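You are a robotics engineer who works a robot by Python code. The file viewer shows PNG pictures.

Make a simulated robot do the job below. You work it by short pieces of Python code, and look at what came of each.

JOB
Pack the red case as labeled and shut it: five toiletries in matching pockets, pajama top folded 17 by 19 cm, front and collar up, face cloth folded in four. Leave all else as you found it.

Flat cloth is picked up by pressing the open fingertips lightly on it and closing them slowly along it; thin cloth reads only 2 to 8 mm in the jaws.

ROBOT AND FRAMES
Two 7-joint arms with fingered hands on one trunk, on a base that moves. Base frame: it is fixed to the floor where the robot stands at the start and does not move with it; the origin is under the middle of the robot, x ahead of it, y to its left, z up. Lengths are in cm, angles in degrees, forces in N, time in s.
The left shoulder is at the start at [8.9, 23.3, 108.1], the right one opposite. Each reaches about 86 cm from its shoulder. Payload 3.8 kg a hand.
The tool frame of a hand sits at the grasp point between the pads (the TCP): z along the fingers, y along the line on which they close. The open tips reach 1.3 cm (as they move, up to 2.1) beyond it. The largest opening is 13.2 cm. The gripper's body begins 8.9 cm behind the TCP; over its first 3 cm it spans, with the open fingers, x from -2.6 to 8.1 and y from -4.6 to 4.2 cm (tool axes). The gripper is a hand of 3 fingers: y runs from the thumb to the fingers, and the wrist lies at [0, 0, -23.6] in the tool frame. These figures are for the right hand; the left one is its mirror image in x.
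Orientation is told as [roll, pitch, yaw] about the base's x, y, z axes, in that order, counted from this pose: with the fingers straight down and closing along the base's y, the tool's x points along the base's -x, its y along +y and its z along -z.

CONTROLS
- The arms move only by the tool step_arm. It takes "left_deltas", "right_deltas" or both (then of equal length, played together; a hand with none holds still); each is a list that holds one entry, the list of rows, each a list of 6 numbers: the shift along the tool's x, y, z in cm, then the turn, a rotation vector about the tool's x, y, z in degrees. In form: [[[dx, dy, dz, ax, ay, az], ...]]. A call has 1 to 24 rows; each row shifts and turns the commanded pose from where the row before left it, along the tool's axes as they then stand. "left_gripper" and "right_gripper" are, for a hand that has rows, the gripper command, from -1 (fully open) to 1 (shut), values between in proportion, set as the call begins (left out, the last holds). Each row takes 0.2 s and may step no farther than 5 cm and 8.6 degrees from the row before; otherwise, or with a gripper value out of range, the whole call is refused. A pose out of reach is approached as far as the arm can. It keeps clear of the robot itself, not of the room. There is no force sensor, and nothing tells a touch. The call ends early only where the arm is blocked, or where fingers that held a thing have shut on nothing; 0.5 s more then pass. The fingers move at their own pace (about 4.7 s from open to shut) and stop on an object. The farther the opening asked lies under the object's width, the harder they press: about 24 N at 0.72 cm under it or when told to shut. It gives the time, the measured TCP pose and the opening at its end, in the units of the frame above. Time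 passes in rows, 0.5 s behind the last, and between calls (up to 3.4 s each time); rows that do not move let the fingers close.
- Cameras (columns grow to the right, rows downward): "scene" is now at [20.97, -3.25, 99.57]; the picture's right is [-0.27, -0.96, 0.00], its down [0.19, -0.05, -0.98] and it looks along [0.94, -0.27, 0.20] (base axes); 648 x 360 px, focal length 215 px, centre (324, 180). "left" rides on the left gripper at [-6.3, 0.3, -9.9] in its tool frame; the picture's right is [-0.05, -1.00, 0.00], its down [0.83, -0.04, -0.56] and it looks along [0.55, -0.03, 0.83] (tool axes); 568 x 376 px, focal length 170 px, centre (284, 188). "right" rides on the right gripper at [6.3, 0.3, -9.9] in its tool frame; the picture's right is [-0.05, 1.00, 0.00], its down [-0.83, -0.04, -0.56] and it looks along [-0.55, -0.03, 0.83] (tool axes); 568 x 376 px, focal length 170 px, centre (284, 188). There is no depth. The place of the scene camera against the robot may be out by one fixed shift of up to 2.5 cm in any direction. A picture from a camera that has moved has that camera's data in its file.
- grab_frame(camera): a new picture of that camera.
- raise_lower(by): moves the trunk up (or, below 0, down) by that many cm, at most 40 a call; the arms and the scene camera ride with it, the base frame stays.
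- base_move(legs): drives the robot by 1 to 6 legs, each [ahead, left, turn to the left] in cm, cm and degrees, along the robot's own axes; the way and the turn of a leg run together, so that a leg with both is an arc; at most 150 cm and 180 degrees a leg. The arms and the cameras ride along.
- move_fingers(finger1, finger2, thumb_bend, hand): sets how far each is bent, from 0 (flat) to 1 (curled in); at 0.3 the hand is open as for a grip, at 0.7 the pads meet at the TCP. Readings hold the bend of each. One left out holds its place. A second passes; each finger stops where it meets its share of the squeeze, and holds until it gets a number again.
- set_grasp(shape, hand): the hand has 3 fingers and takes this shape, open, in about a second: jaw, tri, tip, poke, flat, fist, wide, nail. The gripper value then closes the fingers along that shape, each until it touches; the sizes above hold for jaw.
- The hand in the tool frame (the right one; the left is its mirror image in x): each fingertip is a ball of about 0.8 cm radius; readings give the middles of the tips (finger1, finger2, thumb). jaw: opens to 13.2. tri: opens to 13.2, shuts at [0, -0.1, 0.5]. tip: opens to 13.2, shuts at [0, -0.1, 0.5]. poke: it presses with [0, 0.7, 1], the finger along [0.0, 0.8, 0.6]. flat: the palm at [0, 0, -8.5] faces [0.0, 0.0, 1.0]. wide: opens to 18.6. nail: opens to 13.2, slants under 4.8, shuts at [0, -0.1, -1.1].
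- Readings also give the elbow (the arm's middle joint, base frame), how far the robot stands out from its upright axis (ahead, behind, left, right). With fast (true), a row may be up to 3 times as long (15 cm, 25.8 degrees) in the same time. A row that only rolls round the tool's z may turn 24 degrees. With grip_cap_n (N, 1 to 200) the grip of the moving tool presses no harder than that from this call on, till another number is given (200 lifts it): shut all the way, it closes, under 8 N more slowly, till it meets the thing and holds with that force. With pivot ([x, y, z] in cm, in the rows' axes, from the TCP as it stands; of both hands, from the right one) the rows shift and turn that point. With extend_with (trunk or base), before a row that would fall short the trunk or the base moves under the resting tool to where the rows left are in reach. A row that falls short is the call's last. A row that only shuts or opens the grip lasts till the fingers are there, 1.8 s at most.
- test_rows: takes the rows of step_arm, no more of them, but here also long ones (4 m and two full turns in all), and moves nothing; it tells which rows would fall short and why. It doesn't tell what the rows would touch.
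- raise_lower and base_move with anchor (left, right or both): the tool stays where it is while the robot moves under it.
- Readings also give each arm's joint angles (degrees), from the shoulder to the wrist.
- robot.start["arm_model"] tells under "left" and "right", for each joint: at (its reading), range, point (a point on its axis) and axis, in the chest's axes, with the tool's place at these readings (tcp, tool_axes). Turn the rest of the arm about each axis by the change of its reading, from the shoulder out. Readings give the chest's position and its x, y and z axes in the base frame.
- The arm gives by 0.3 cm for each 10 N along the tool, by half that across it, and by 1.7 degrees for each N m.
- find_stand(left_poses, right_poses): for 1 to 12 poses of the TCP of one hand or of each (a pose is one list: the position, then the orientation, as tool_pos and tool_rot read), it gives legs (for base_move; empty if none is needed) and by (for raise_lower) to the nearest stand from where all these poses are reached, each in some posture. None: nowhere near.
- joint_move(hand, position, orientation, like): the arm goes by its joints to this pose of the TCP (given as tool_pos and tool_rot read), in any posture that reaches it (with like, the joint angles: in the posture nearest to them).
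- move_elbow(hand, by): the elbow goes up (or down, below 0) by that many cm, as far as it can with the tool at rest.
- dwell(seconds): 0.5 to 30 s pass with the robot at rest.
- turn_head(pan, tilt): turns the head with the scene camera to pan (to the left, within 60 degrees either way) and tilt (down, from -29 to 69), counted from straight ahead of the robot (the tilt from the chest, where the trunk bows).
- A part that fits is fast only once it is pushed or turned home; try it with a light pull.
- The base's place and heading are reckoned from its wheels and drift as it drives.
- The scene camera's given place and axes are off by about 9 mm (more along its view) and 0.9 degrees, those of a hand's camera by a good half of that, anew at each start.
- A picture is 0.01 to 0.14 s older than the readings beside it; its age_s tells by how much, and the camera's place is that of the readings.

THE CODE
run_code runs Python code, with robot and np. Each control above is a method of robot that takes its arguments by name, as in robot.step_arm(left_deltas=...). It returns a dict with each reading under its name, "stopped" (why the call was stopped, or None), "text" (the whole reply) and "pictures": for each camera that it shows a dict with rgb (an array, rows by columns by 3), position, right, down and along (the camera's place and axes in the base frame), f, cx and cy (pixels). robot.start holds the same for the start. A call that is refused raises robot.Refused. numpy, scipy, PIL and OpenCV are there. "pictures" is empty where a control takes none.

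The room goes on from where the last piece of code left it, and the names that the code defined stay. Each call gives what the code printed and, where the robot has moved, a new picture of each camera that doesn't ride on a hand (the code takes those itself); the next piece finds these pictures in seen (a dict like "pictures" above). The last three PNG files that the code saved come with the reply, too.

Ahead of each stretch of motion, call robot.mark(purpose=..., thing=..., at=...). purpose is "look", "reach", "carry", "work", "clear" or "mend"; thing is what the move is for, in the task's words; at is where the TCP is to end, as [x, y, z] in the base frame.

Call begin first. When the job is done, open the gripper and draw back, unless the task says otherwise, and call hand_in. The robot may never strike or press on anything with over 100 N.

Request:
begin()

```text
The code runs in /workdir/runs/start0.
time_s: 0.0
left_tool_pos: [43.73, 3.56, 99.14]
left_tool_rot: [-0.5, -0.2, -0.3]
left_grip_width: 13.18
left_shape: jaw
left_bend: [0.3, 0.3, 0.3]
left_fingertips: [[-1.21, 7.39, 0.5], [1.2, 7.43, 0.48], [-0.03, -7.49, 0.44]]
left_joint angles: [128.6, 50.9, -70.0, 104.9, -70.6, 96.9, -5.5]
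left_elbow: [38.21, 32.82, 118.0]
right_tool_pos: [35.63, -25.18, 118.77]
right_tool_rot: [0.2, -0.2, 0.2]
right_grip_width: 13.18
right_shape: jaw
right_bend: [0.3, 0.3, 0.3]
right_fingertips: [[1.19, 7.4, 0.55], [-1.18, 7.4, 0.5], [0.02, -7.53, 0.4]]
right_joint angles: [20.9, 141.6, 43.7, 94.0, -35.2, 107.1, 132.7]
right_elbow: [14.11, -42.81, 131.2]
trunk travel left (down, up): [-37.0, 11.2]
robot x, y, heading: [-0.47, 0.2, 0.1]
stands out: [52.0, 28.0, 38.0, 51.0]
chest position: [4.24, 0.01, 106.89]
chest axes: [[0.8888, 0.0, -0.4584], [0.0, 1.0, 0.0], [0.4584, 0.0, 0.8888]]
head pan, tilt: [-15.7, -11.6]
at 0 s; pictures: scene
```

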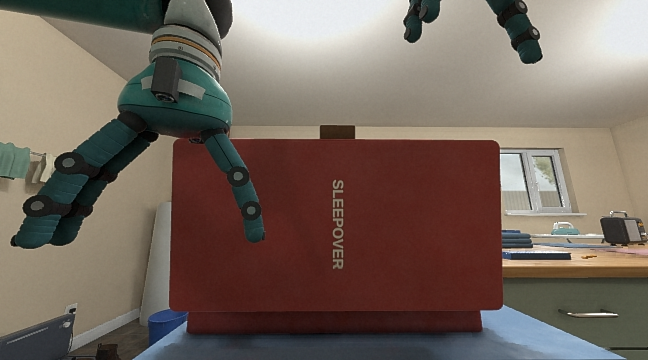

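```python
from PIL import Image
import json
print(robot.start.keys())
print(json.dumps(robot.start['arm_model'],default=str))
def save(p,name,s=2):
    im=Image.fromarray(p['rgb']); im=im.resize((im.width*s,im.height*s),Image.LANCZOS); im.save(name)
for c in ['left','right']:
    r=robot.grab_frame(camera=c)
    p=r['pictures'][c]; save(p,c+'.png')
    print({k:v for k,v in p.items() if k!='rgb'})
print(r['text'])
print({k:v for k,v in robot.start['pictures']['scene'].items() if k!='rgb'})
```

```text
dict_keys(['stopped', 'text', 'time_s', 'left_tool_pos', 'left_tool_rot', 'left_grip_width', 'left_shape', 'left_bend', 'left_fingertips', 'left_joint angles', 'left_elbow', 'right_tool_pos', 'right_tool_rot', 'right_grip_width', 'right_shape', 'right_bend', 'right_fingertips', 'right_joint angles', 'right_elbow', 'trunk travel left (down, up)', 'robot x, y, heading', 'stands out', 'chest position', 'chest axes', 'head pan, tilt', 'pictures', 'arm_model'])
{"left": {"at": [128.56, 50.92, -69.96, 104.87, -70.58, 96.92, -5.51], "range": [[-66.0, 170.0], [-23.0, 147.0], [-147.0, 147.0], [2.0, 144.0], [-164.0, 164.0], [-115.0, 115.0], [-172.0, 172.0]], "point": [[2.0, 17.39, 0.0], [3.6, 23.31, 3.16], [9.89, 26.96, 9.54], [25.14, 32.75, 25.41], [27.34, 23.73, 29.03], [27.77, 3.74, 32.18], [30.3, 3.7, 27.3]], "axis": [[0.0, -0.9553, -0.2955], [-0.6233, -0.2311, 0.7471], [-0.6503, -0.3774, -0.6593], [0.7344, -0.0903, -0.6727], [-0.0209, 0.9876, -0.1554], [0.884, 0.0909, 0.4586], [-0.4611, 0.0079, 0.8873]], "slides": [false, false, false, false, false, false, false], "tcp": [38.66, 3.55, 11.2], "tool_axes": [[-0.8873, 0.0051, -0.4612], [0.0082, 1.0, -0.0046], [0.4611, -0.0079, -0.8873]]}, "right": {"at": [20.9, 141.62, 43.71, 93.99, -35.21, 107.1, 132.66], "range": [[-66.0, 170.0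], [-23.0, 147.0], [-147.0, 147.0], [2.0, 144.0], [-164.0, 164.0], [-115.0, 115.0], [-172.0, 172.0]], "point": [[2.0, -17.39, 0.0], [2.73, -24.25, 0.13], [0.78, -30.36, 7.37], [-2.38, -42.83, 26.15], [1.74, -38.39, 34.07], [11.55, -25.24, 45.92], [14.09, -25.23, 41.05]], "axis": [[0.0, -0.9553, 0.2955], [-0.9342, -0.1054, -0.3408], [-0.2017, -0.6319, 0.7484], [-0.8583, 0.4822, 0.1758], [0.4848, 0.6493, 0.5859], [-0.6042, 0.733, -0.3125], [0.4619, 0.0027, -0.8869]], "slides": [false, false, false, false, false, false, false], "tcp": [22.47, -25.18, 24.96], "tool_axes": [[-0.8869, -0.0034, -0.4619], [-0.0043, 1.0, 0.0008], [0.4619, 0.0027, -0.8869]]}}
{'position': array([ 49.95,   4.  , 108.92]), 'right': array([ 0.0464, -0.9989,  0.0081]), 'down': array([-0.8328, -0.0343,  0.5525]), 'along': array([-0.5516, -0.0324, -0.8335]), 'f': 170.3, 'cx': 284.0, 'cy': 188.0, 'age_s': 0.031}
{'position': array([ 29.36, -24.85, 128.71]), 'right': array([0.049 , 0.9988, 0.0028]), 'down': array([ 0.8282, -0.0421,  0.5589]), 'along': array([ 0.5584, -0.0251, -0.8293]), 'f': 170.3, 'cx': 284.0, 'cy': 188.0, 'age_s': 0.02}
taken
{'position': array([20.97, -3.25, 99.57]), 'right': array([-0.2707, -0.9627,  0.    ]), 'down': array([ 0.1937, -0.0545, -0.9796]), 'along': array([ 0.943 , -0.2652,  0.2012]), 'f': 215.1, 'cx': 324.0, 'cy': 180.0, 'age_s': 0.03}
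at 0 s; pictures: left.png, right.png
```

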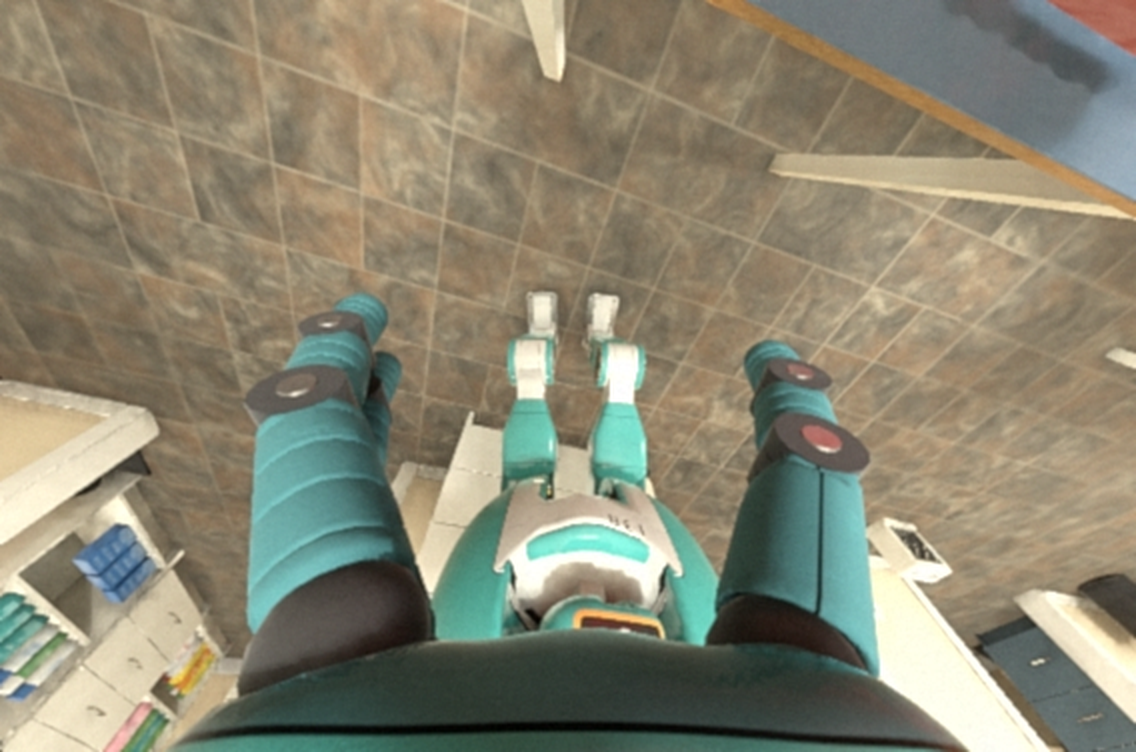

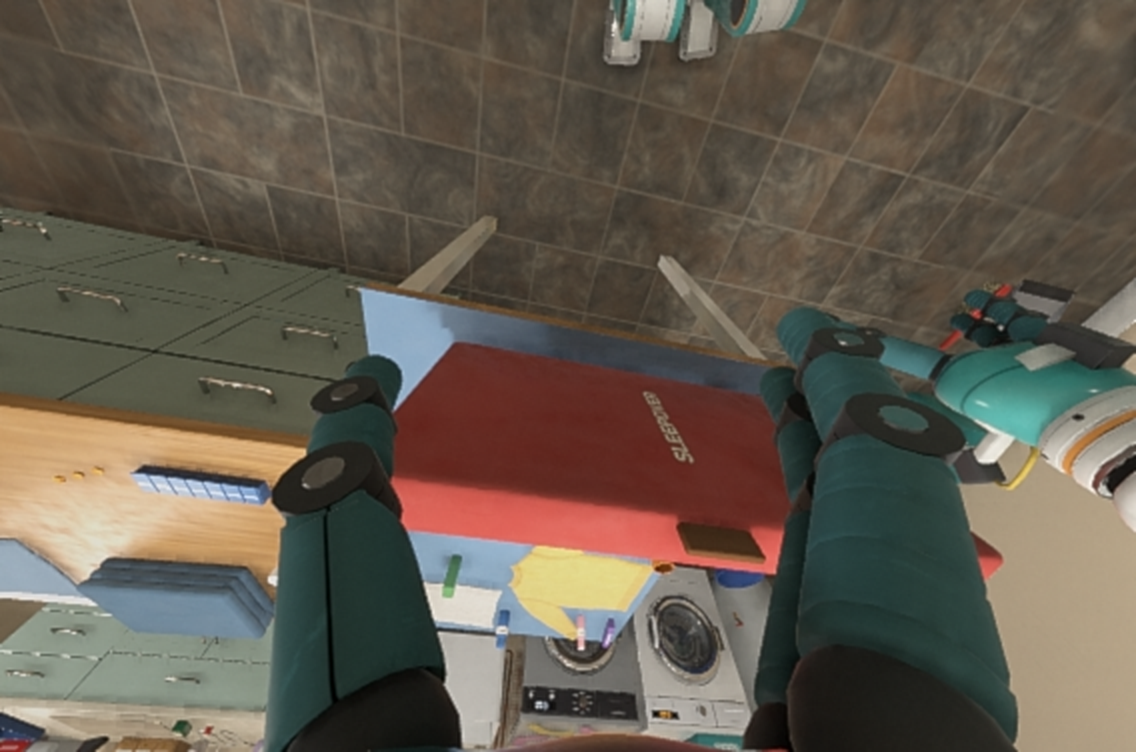

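```python
import cv2
from scipy.spatial.transform import Rotation as Rot
P={}
P['s0']=robot.start['pictures']['scene']
P['r0']=robot.grab_frame(camera='right')['pictures']['right']
P['l0']=robot.grab_frame(camera='left')['pictures']['left']
def ray(p,u,v):
    d=np.array(p['along'])+np.array(p['right'])*(u-p['cx'])/p['f']+np.array(p['down'])*(v-p['cy'])/p['f']
    return np.array(p['position'],float),d/np.linalg.norm(d)
def onz(p,u,v,z):
    o,d=ray(p,u,v); return o+d*(z-o[2])/d[2]
def proj(p,X):
    d=np.array(X,float)-p['position']; a=d@p['along']
    return np.array([p['cx']+p['f']*(d@p['right'])/a,p['cy']+p['f']*(d@p['down'])/a])
def tri(obs):
    A=np.zeros((3,3));b=np.zeros(3)
    for p,u,v in obs:
        o,d=ray(p,u,v);M=np.eye(3)-np.outer(d,d);A+=M;b+=M@o
    X=np.linalg.solve(A,b)
    return X,[round(float(np.linalg.norm(proj(p,X)-[u,v])),1) for p,u,v in obs]
def crop(p,name,box,s=4):
    im=Image.fromarray(p['rgb']).crop(box); im=im.resize((im.width*s,im.height*s),Image.BICUBIC); im.save(name)
np.set_printoptions(precision=2,suppress=True)
im=Image.fromarray(P['r0']['rgb']).crop((130,200,450,376)).rotate(180); im.resize((im.width*4,im.height*4),Image.BICUBIC).save('a.png')
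robot.mark(purpose='look',thing='table and the way round it',at=[43.7,3.6,99.1])
r=robot.turn_head(pan=25,tilt=10)
print(r['text'])
P['s1']=robot.grab_frame(camera='scene')['pictures']['scene'];save(P['s1'],'b.png')
```

```text
time_s: 1.5
left_tool_pos: [43.73, 3.56, 99.14]
left_tool_rot: [-0.5, -0.2, -0.3]
left_grip_width: 13.18
left_shape: jaw
left_bend: [0.3, 0.3, 0.3]
left_fingertips: [[-1.21, 7.39, 0.5], [1.2, 7.43, 0.48], [-0.03, -7.49, 0.44]]
left_joint angles: [128.6, 50.9, -70.0, 104.9, -70.6, 96.9, -5.5]
left_elbow: [38.21, 32.82, 118.0]
right_tool_pos: [35.63, -25.18, 118.77]
right_tool_rot: [0.2, -0.2, 0.2]
right_grip_width: 13.18
right_shape: jaw
right_bend: [0.3, 0.3, 0.3]
right_fingertips: [[1.19, 7.4, 0.55], [-1.18, 7.4, 0.5], [0.02, -7.53, 0.4]]
right_joint angles: [20.9, 141.6, 43.7, 94.0, -35.2, 107.1, 132.7]
right_elbow: [14.11, -42.81, 131.2]
trunk travel left (down, up): [-37.0, 11.2]
robot x, y, heading: [-0.47, 0.2, 0.1]
stands out: [52.0, 28.0, 38.0, 51.0]
chest position: [4.24, 0.01, 106.89]
chest axes: [[0.8888, 0.0, -0.4584], [0.0, 1.0, 0.0], [0.4584, 0.0, 0.8888]]
head pan, tilt: [24.9, 9.9]
at 1 s; pictures: scene, a.png, b.png
```

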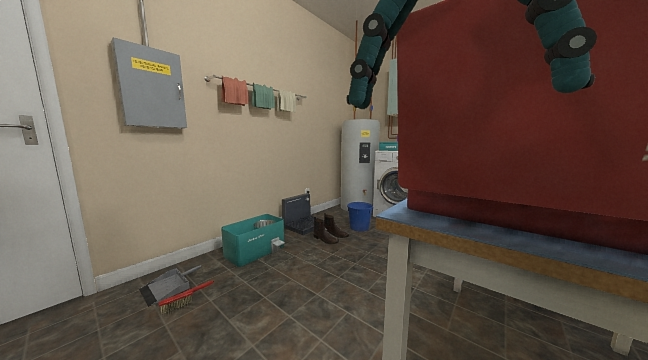

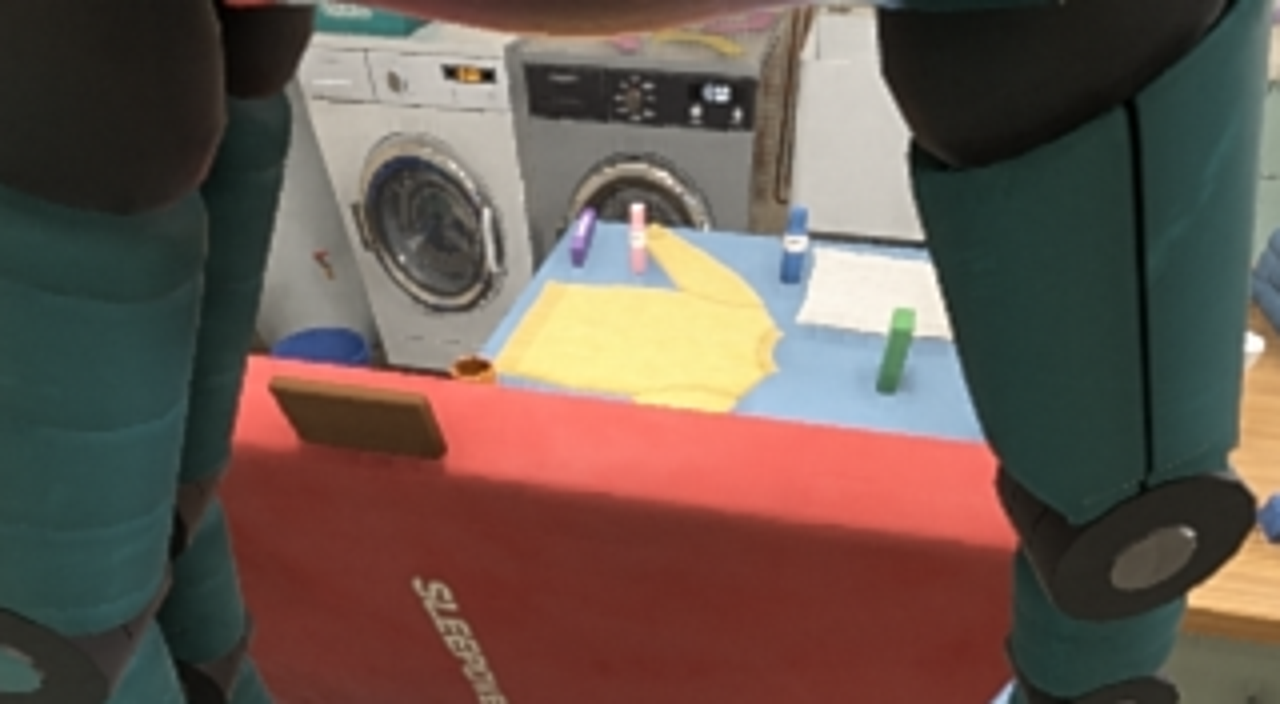

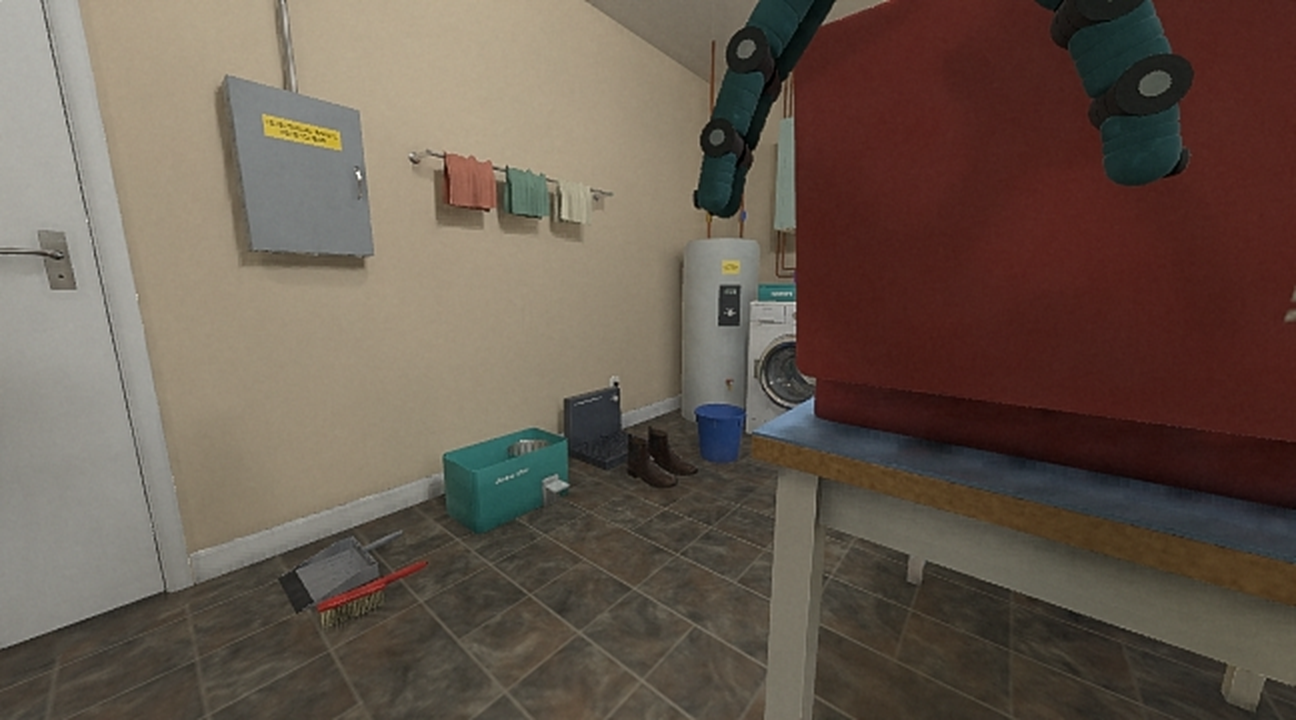

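```python
print({k:v for k,v in P['s1'].items() if k!='rgb'})
s0,s1,r0,l0=P['s0'],P['s1'],P['r0'],P['l0']
print('case base right-bottom',tri([(s0,482,331),(r0,228,172)]))
print('lid top left',tri([(s0,173,139),(r0,500,278)]))
print('tab',tri([(s0,355,126),(r0,341,272)]),tri([(s0,320,126),(r0,382,280)]))
for z in [72,75,78,80]:
    print(z,'corner L',onz(s1,376,216,z),'corner R',onz(r0,180,144,z),'edge',onz(s1,647,280,z),onz(l0,355,0,z),onz(l0,567,100,z),'left edge',onz(s1,407,200,z),'far L',onz(r0,450-585/4,376-222/4,z),'farR',onz(r0,450-920/4,376-247/4,z))
print('leg',onz(r0,244,110,0),onz(r0,333,130,0),onz(l0,277,39,0),onz(l0,388,83,0),onz(s1,457,291,0),onz(s1,620,353,0))
print('floor things',onz(s1,165,313,0),onz(s1,240,267,0),onz(s1,283,250,0),onz(s1,332,243,0),onz(s1,360,231,0),onz(s1,95,292,0),onz(s1,340,204,0))
```

```text
{'position': array([21.21,  5.49, 94.81]), 'right': array([ 0.42, -0.91,  0.  ]), 'down': array([-0.16, -0.07, -0.99]), 'along': array([ 0.89,  0.42, -0.17]), 'f': 215.1, 'cx': 324.0, 'cy': 180.0, 'age_s': 0.03}
case base right-bottom (array([ 55.45, -43.76,  80.14]), [4.5, 2.0])
lid top left (array([ 60.53,  11.58, 113.24]), [3.0, 4.1])
tab (array([ 52.47, -17.85, 115.89]), [1.6, 2.2]) (array([ 54.34, -12.01, 116.08]), [0.7, 1.1])
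72 corner L [86.78 17.95 72.  ] corner R [ 47.64 -61.14  72.  ] edge [ 73.83 -29.98  72.  ] [59.87 -6.54 72.  ] [ 48.48 -51.92  72.  ] left edge [111.26  10.57  72.  ] far L [203.24 -16.51  72.  ] farR [186.66 -83.69  72.  ]
75 corner L [78.16 16.31 75.  ] corner R [ 46.68 -59.22  75.  ] edge [ 66.91 -25.31  75.  ] [59.07 -5.68 75.  ] [ 48.6  -47.38  75.  ] left edge [99.42  9.9  75.  ] far L [194.04 -16.95  75.  ] farR [178.34 -80.58  75.  ]
78 corner L [69.54 14.67 78.  ] corner R [ 45.71 -57.3   78.  ] edge [ 59.99 -20.65  78.  ] [58.26 -4.82 78.  ] [ 48.72 -42.84  78.  ] left edge [87.57  9.24 78.  ] far L [184.84 -17.39  78.  ] farR [170.02 -77.47  78.  ]
80 corner L [63.79 13.58 80.  ] corner R [ 45.07 -56.02  80.  ] edge [ 55.38 -17.54  80.  ] [57.72 -4.25 80.  ] [ 48.79 -39.81  80.  ] left edge [79.68  8.79 80.  ] far L [178.71 -17.68  80.  ] farR [164.47 -75.39  80.  ]
leg [ 49.22 -53.34   0.  ] [66.05 10.1   0.  ] [64.43  7.2   0.  ] [ 49.04 -53.88   0.  ] [170.74 -19.96   0.  ] [153.71 -82.07   0.  ]
floor things [ 80.05 131.78   0.  ] [131.76 128.46   0.  ] [167.81 114.12   0.  ] [198.83  79.66   0.  ] [237.75  63.07   0.  ] [ 71.43 191.32   0.  ] [326.07 119.71   0.  ]
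at 1 s; pictures: none, as the robot has not moved
```

```python
def brief(r):
    for k in ['stopped','time_s','left_tool_pos','left_tool_rot','left_grip_width','right_tool_pos','right_tool_rot','right_grip_width','robot x, y, heading','left_joint angles','right_joint angles','left_elbow','right_elbow','chest position','trunk travel left (down, up)']:
        print(k,r.get(k),end=' | ')
    print()
def snap(c,key=None,name=None,s=2):
    p=robot.grab_frame(camera=c)['pictures'][c]
    if key: P[key]=p
    if name: save(p,name,s)
    return p
def arc(p0,p1):
    th=np.radians(p1[2]-p0[2]); h=np.radians(p0[2])
    d=np.array([[np.cos(h),np.sin(h)],[-np.sin(h),np.cos(h)]])@(np.array(p1[:2])-p0[:2])
    if abs(th)<1e-4: return [float(d[0]),float(d[1]),0.]
    V=np.array([[np.sin(th),-(1-np.cos(th))],[1-np.cos(th),np.sin(th)]])/th
    v=np.linalg.solve(V,d); return [float(v[0]),float(v[1]),float(np.degrees(th))]
print(arc([89,61.6,-15],[125,42,-105]))
robot.mark(purpose='reach',thing='red case, open side of the table',at=[130,50,99])
r=robot.base_move(legs=[[10,72,0],[80,0,-15]])
brief(r)
snap('right','r1','a.png');snap('left','l1','b.png')
```

```text
[38.846455725092056, 23.74378221588233, -90.0]
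stopped None | time_s 12.5 | left_tool_pos [136.18, 54.39, 99.14] | left_tool_rot [-0.5, -0.2, -14.2] | left_grip_width 13.18 | right_tool_pos [121.45, 28.44, 118.78] | right_tool_rot [0.1, -0.2, -13.7] | right_grip_width 13.18 | robot x, y, heading [92.97, 61.61, -13.9] | left_joint angles [128.6, 50.9, -70.0, 104.9, -70.6, 96.9, -5.5] | right_joint angles [20.9, 141.6, 43.7, 94.0, -35.2, 107.1, 132.7] | left_elbow [137.8, 84.09, 118.0] | right_elbow [96.2, 16.53, 131.19] | chest position [96.99, 60.42, 106.91] | trunk travel left (down, up) [-37.0, 11.2] |
at 12 s; pictures: scene, a.png, b.png
```

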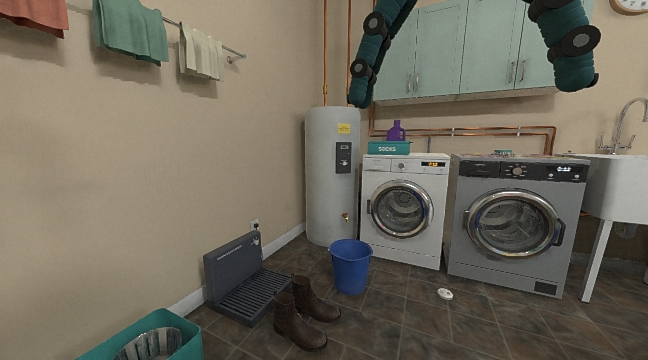

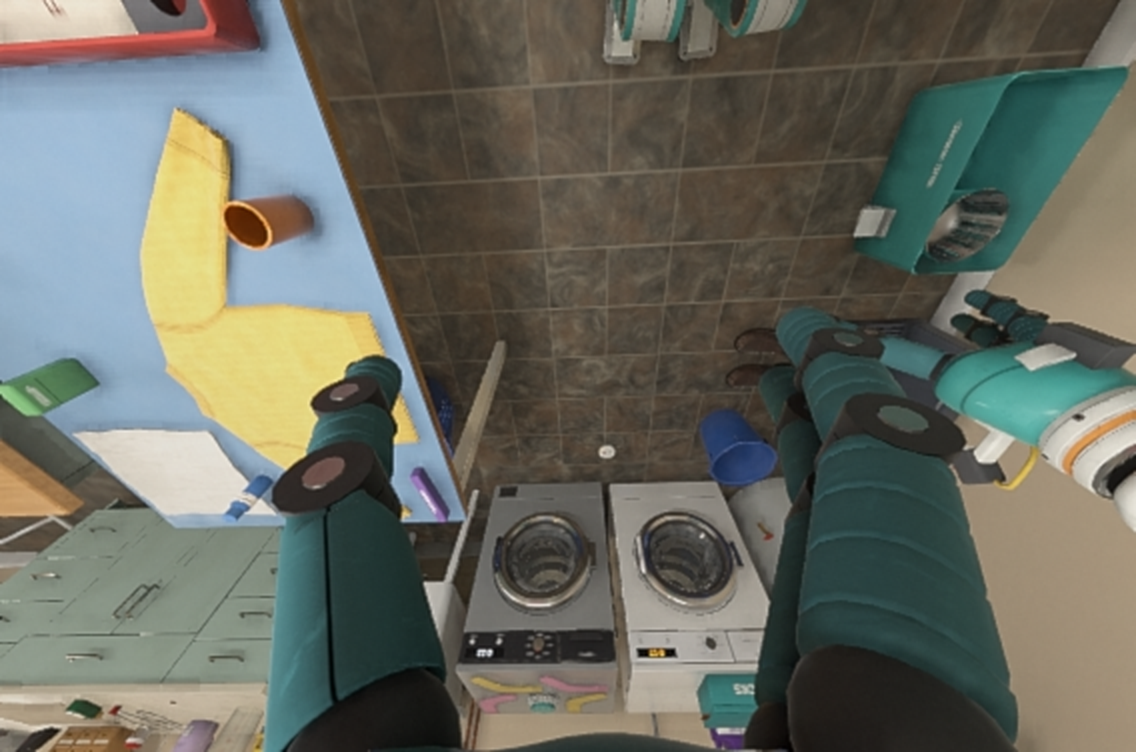

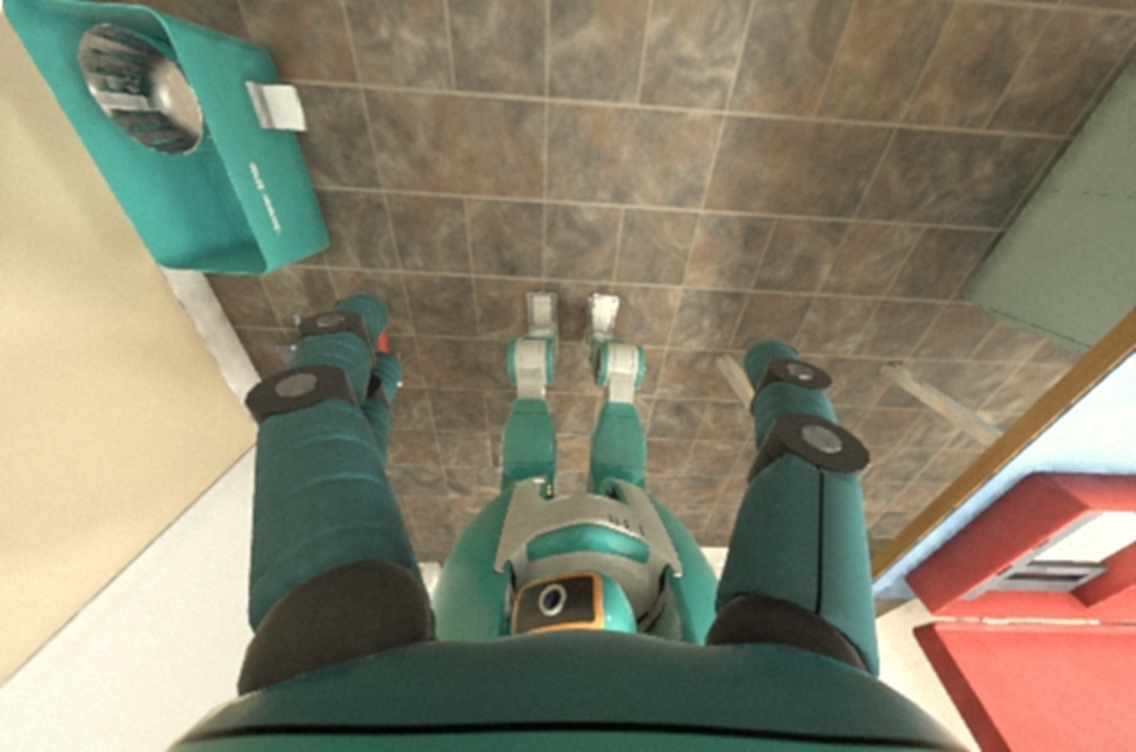

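```python
from PIL import ImageDraw
TH=np.radians(-14.5); O=np.array([63.8,13.6])
EU=np.array([np.cos(TH),np.sin(TH)]); EW=np.array([np.sin(TH),-np.cos(TH)])
def W(u,w,z=80): 
    q=O+u*EU+w*EW; return np.array([q[0],q[1],z])
def T(X):
    d=np.array(X[:2])-O; return np.array([d@EU,d@EW,X[2] if len(X)>2 else 0])
def ortho(p,name,z=80,u0=-10,u1=130,w0=-10,w1=80,s=9,grid=10,pts=None):
    # seen as from the robot at the table's side: u grows to the left, w upward
    us=u1-(np.arange(int((u1-u0)*s))+.5)/s; ws=w1-(np.arange(int((w1-w0)*s))+.5)/s
    U,Wd=np.meshgrid(us,ws)
    X=np.stack([O[0]+U*EU[0]+Wd*EW[0],O[1]+U*EU[1]+Wd*EW[1],np.full_like(U,z)],-1)-p['position']
    a=X@p['along']; a=np.where(a>0.1,a,np.nan)
    mx=(p['cx']+p['f']*(X@p['right'])/a-.5); my=(p['cy']+p['f']*(X@p['down'])/a-.5)
    im=cv2.remap(p['rgb'],np.nan_to_num(mx,nan=-9).astype(np.float32),np.nan_to_num(my,nan=-9).astype(np.float32),cv2.INTER_CUBIC)
    im=Image.fromarray(im); d=ImageDraw.Draw(im,'RGBA')
    if grid:
        for u in np.arange(np.ceil(u0/grid)*grid,u1+.01,grid):
            x=(u1-u)*s; d.line([(x,0),(x,im.height)],fill=(0,0,0,70)); d.text((x+2,2),'%g'%u,fill=(255,0,255,255))
        for w in np.arange(np.ceil(w0/grid)*grid,w1+.01,grid):
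            y=(w1-w)*s; d.line([(0,y),(im.width,y)],fill=(0,0,0,70)); d.text((2,y+2),'%g'%w,fill=(255,0,255,255))
    for q in (pts or []):
        x=(u1-q[0])*s;y=(w1-q[1])*s; d.ellipse([x-3,y-3,x+3,y+3],outline=(255,0,0,255))
    if name: im.save(name)
    return im
ortho(P['r1'],'a.png')
```

```text
at 12 s; pictures: a.png
```

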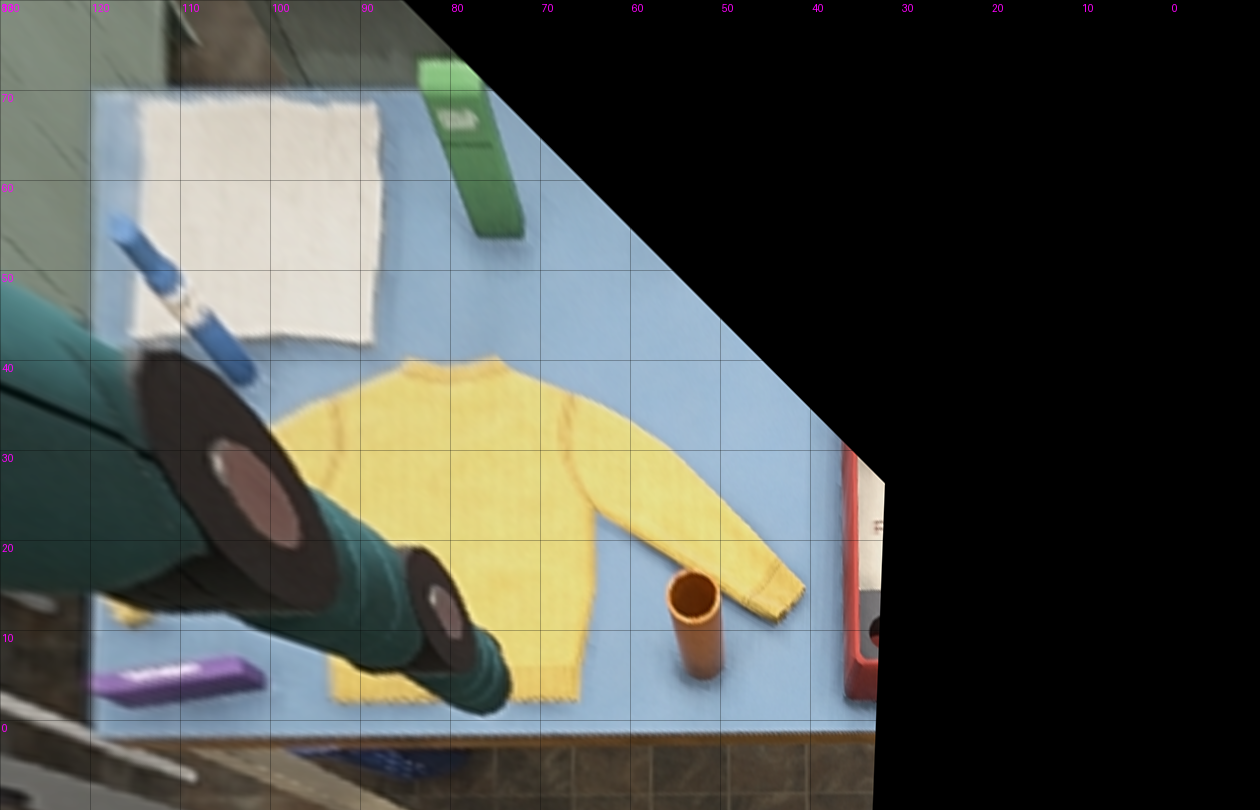

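```python
q=W(48,-36); print(q)
leg=arc(r['robot x, y, heading'],[q[0],q[1],-104.5]); print(leg)
robot.mark(purpose='reach',thing='red case and toiletries',at=W(52,8,99).tolist())
r=robot.base_move(legs=[leg]); brief(r)
robot.mark(purpose='look',thing='red case and toiletries',at=r['left_tool_pos'])
r=robot.turn_head(pan=-15,tilt=25)
snap('right','r2','a.png');snap('left','l2');snap('scene','s2','b.png'); ortho(P['r2'],'c.png')
```

```text
[119.28  36.44  80.  ]
[39.04069316967947, 10.803586152127835, -90.6]
stopped None | time_s 16.6 | left_tool_pos [110.38, -7.41, 99.07] | left_tool_rot [-0.4, -0.1, -105.8] | left_grip_width 13.18 | right_tool_pos [84.83, 8.04, 118.73] | right_tool_rot [0.2, -0.2, -105.3] | right_grip_width 13.18 | robot x, y, heading [118.89, 36.04, -105.3] | left_joint angles [128.6, 50.9, -70.0, 104.8, -70.6, 96.9, -5.5] | right_joint angles [20.9, 141.6, 43.7, 94.0, -35.2, 107.1, 132.7] | left_elbow [140.0, -9.8, 118.01] | right_elbow [73.6, 33.59, 131.2] | chest position [117.47, 31.61, 106.89] | trunk travel left (down, up) [-37.0, 11.2] |
at 18 s; pictures: scene, a.png, b.png, c.png
```

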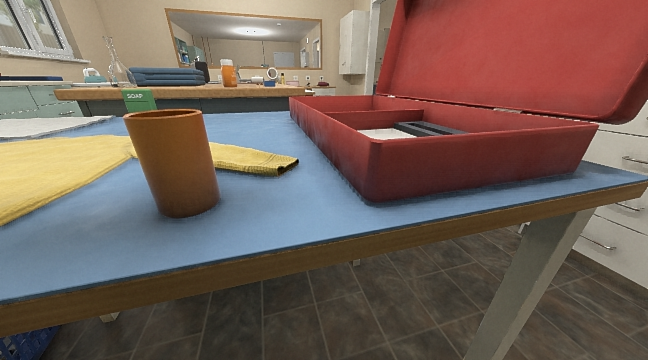

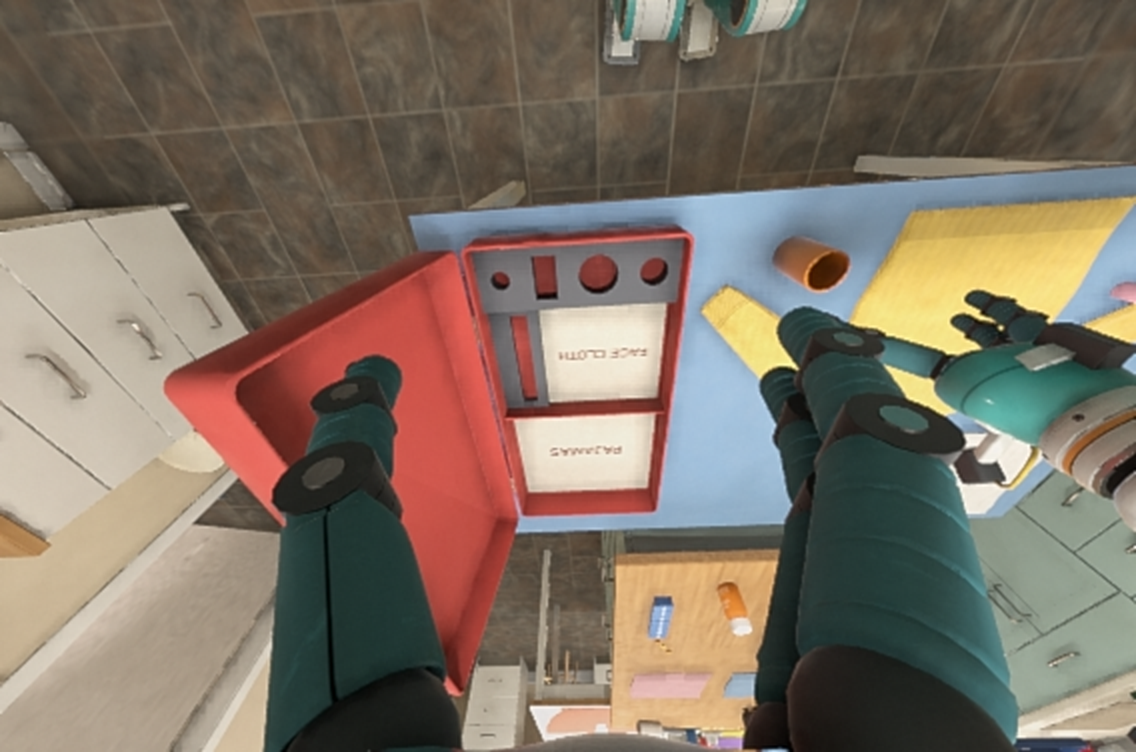

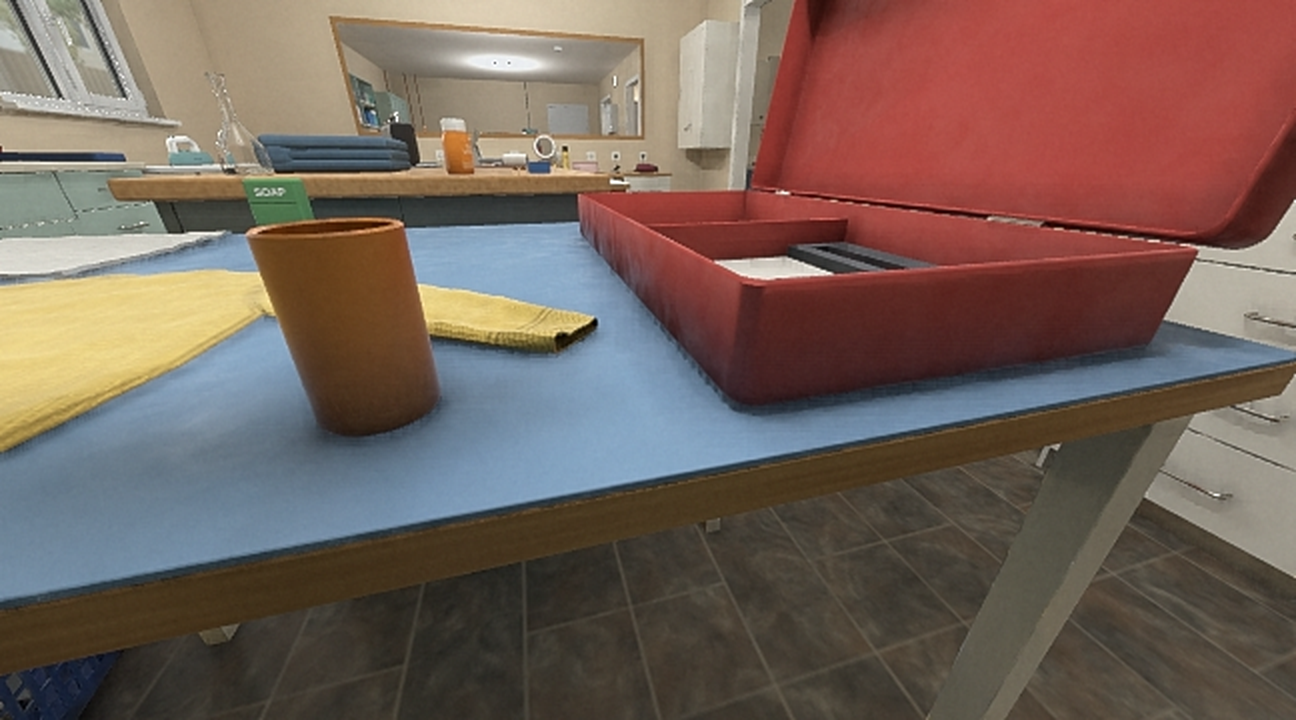

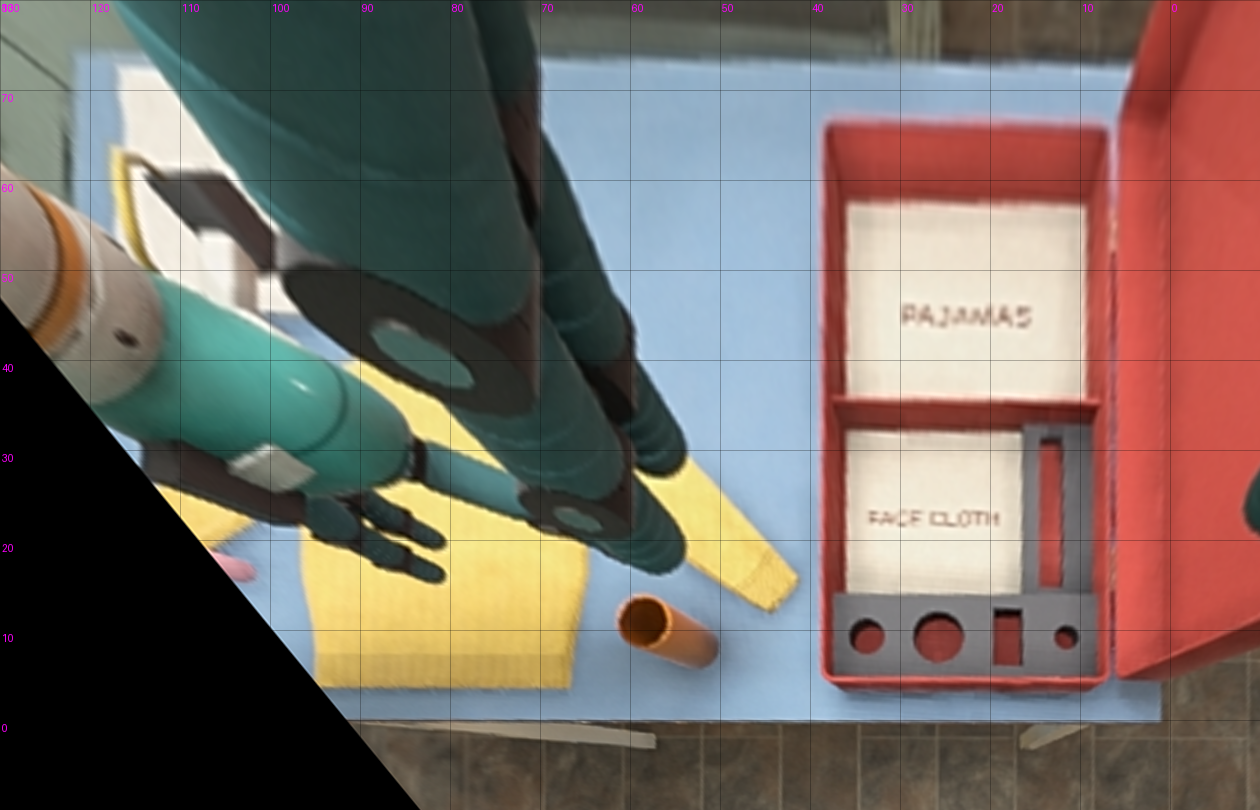

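```python
save(P['l2'],'a.png')
robot.mark(purpose='look',thing='toiletries, pajama top, face cloth',at=r['left_tool_pos'])
r=robot.turn_head(pan=38,tilt=18)
p=snap('scene','s3','b.png'); print({k:v for k,v in p.items() if k!='rgb'})
crop(p,'c.png',(150,60,470,220),4)
```

```text
{'position': array([121.14,  14.84,  92.96]), 'right': array([-0.92, -0.39,  0.  ]), 'down': array([-0.12,  0.29, -0.95]), 'along': array([ 0.37, -0.88, -0.31]), 'f': 215.1, 'cx': 324.0, 'cy': 180.0, 'age_s': 0.022}
at 20 s; pictures: scene, a.png, b.png, c.png
```

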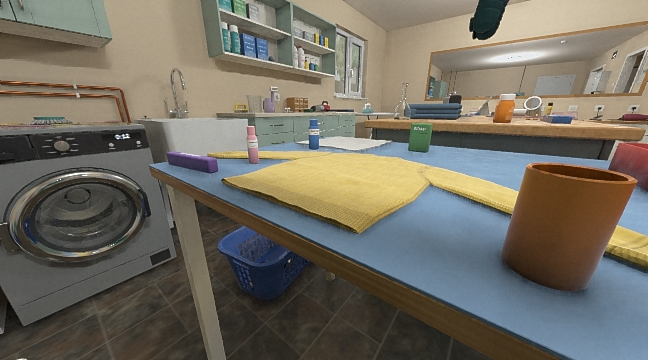

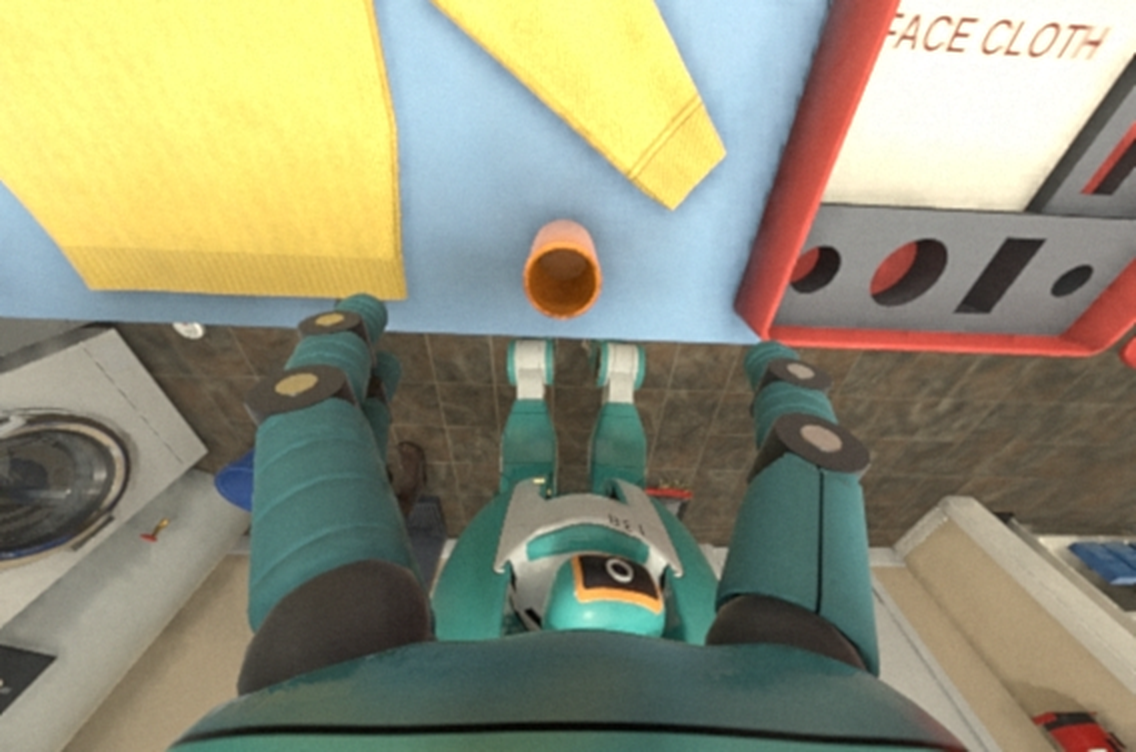

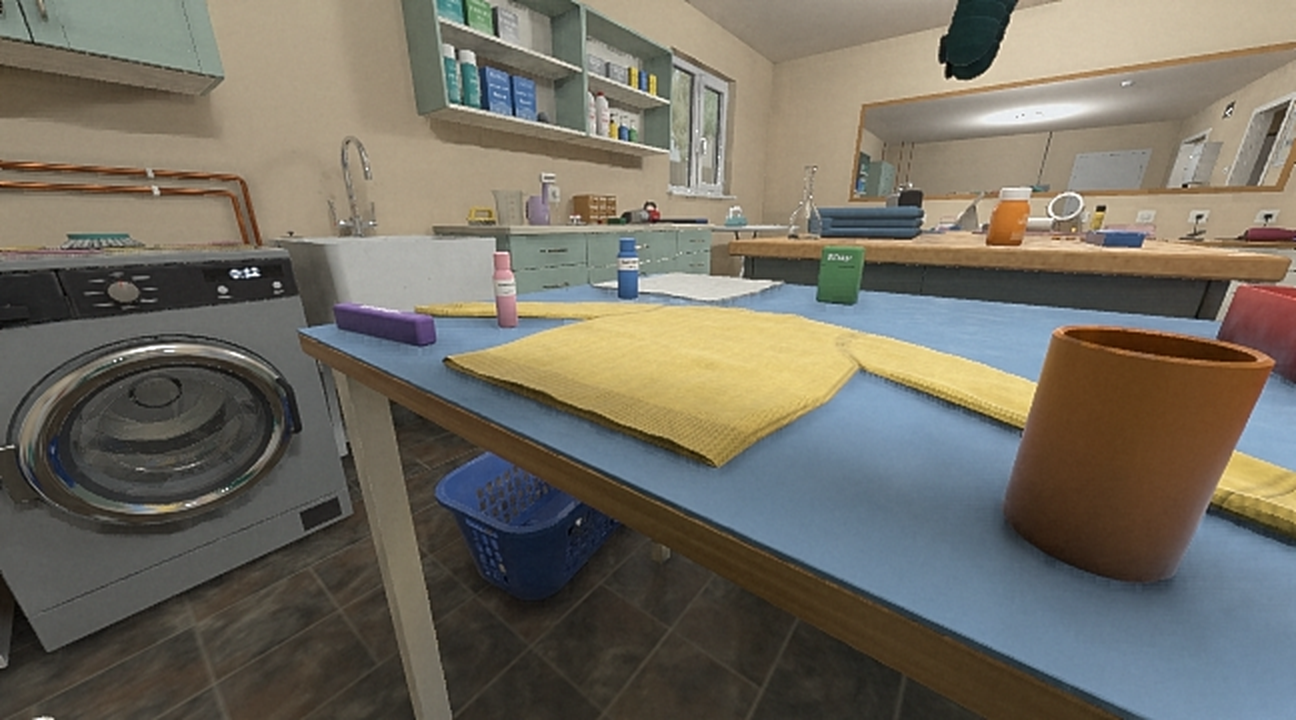

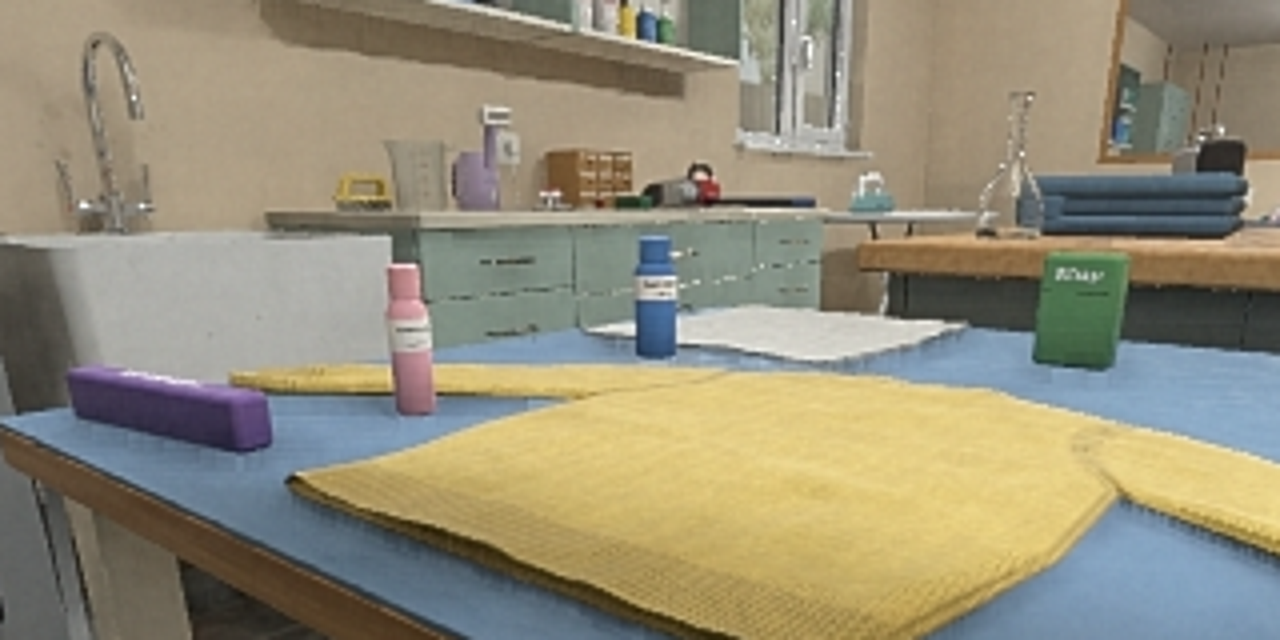

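```python
def cropg(p,name,box,s=8,step=10,marks=None):
    im=Image.fromarray(p['rgb']).crop(box); im=im.resize((im.width*s,im.height*s),Image.BICUBIC)
    d=ImageDraw.Draw(im,'RGBA')
    for x in range((box[0]+step-1)//step*step,box[2],step):
        d.line([((x-box[0])*s,0),((x-box[0])*s,im.height)],fill=(0,255,255,50)); d.text(((x-box[0])*s+2,2),str(x),fill=(0,0,0,255))
    for y in range((box[1]+step-1)//step*step,box[3],step):
        d.line([(0,(y-box[1])*s),(im.width,(y-box[1])*s)],fill=(0,255,255,50)); d.text((2,(y-box[1])*s+2),str(y),fill=(0,0,0,255))
    for m in (marks or []):
        x=(m[0]-box[0])*s;y=(m[1]-box[1])*s; d.ellipse([x-2,y-2,x+2,y+2],fill=(0,255,0,255))
    im.save(name)
cropg(P['r2'],'a.png',(220,95,440,270),6)
cropg(P['l2'],'b.png',(360,0,568,190),6)
cropg(P['l2'],'c.png',(180,30,380,180),6)
for k in ['r2','l2','s2','s3']: print(k,T(P[k]['position']))
```

```text
r2 [ 22.16  -6.36 128.71]
l2 [ 50.67  14.69 108.91]
s2 [ 43.93 -13.71  91.41]
s3 [ 55.2  -15.56  92.96]
at 20 s; pictures: a.png, b.png, c.png
```

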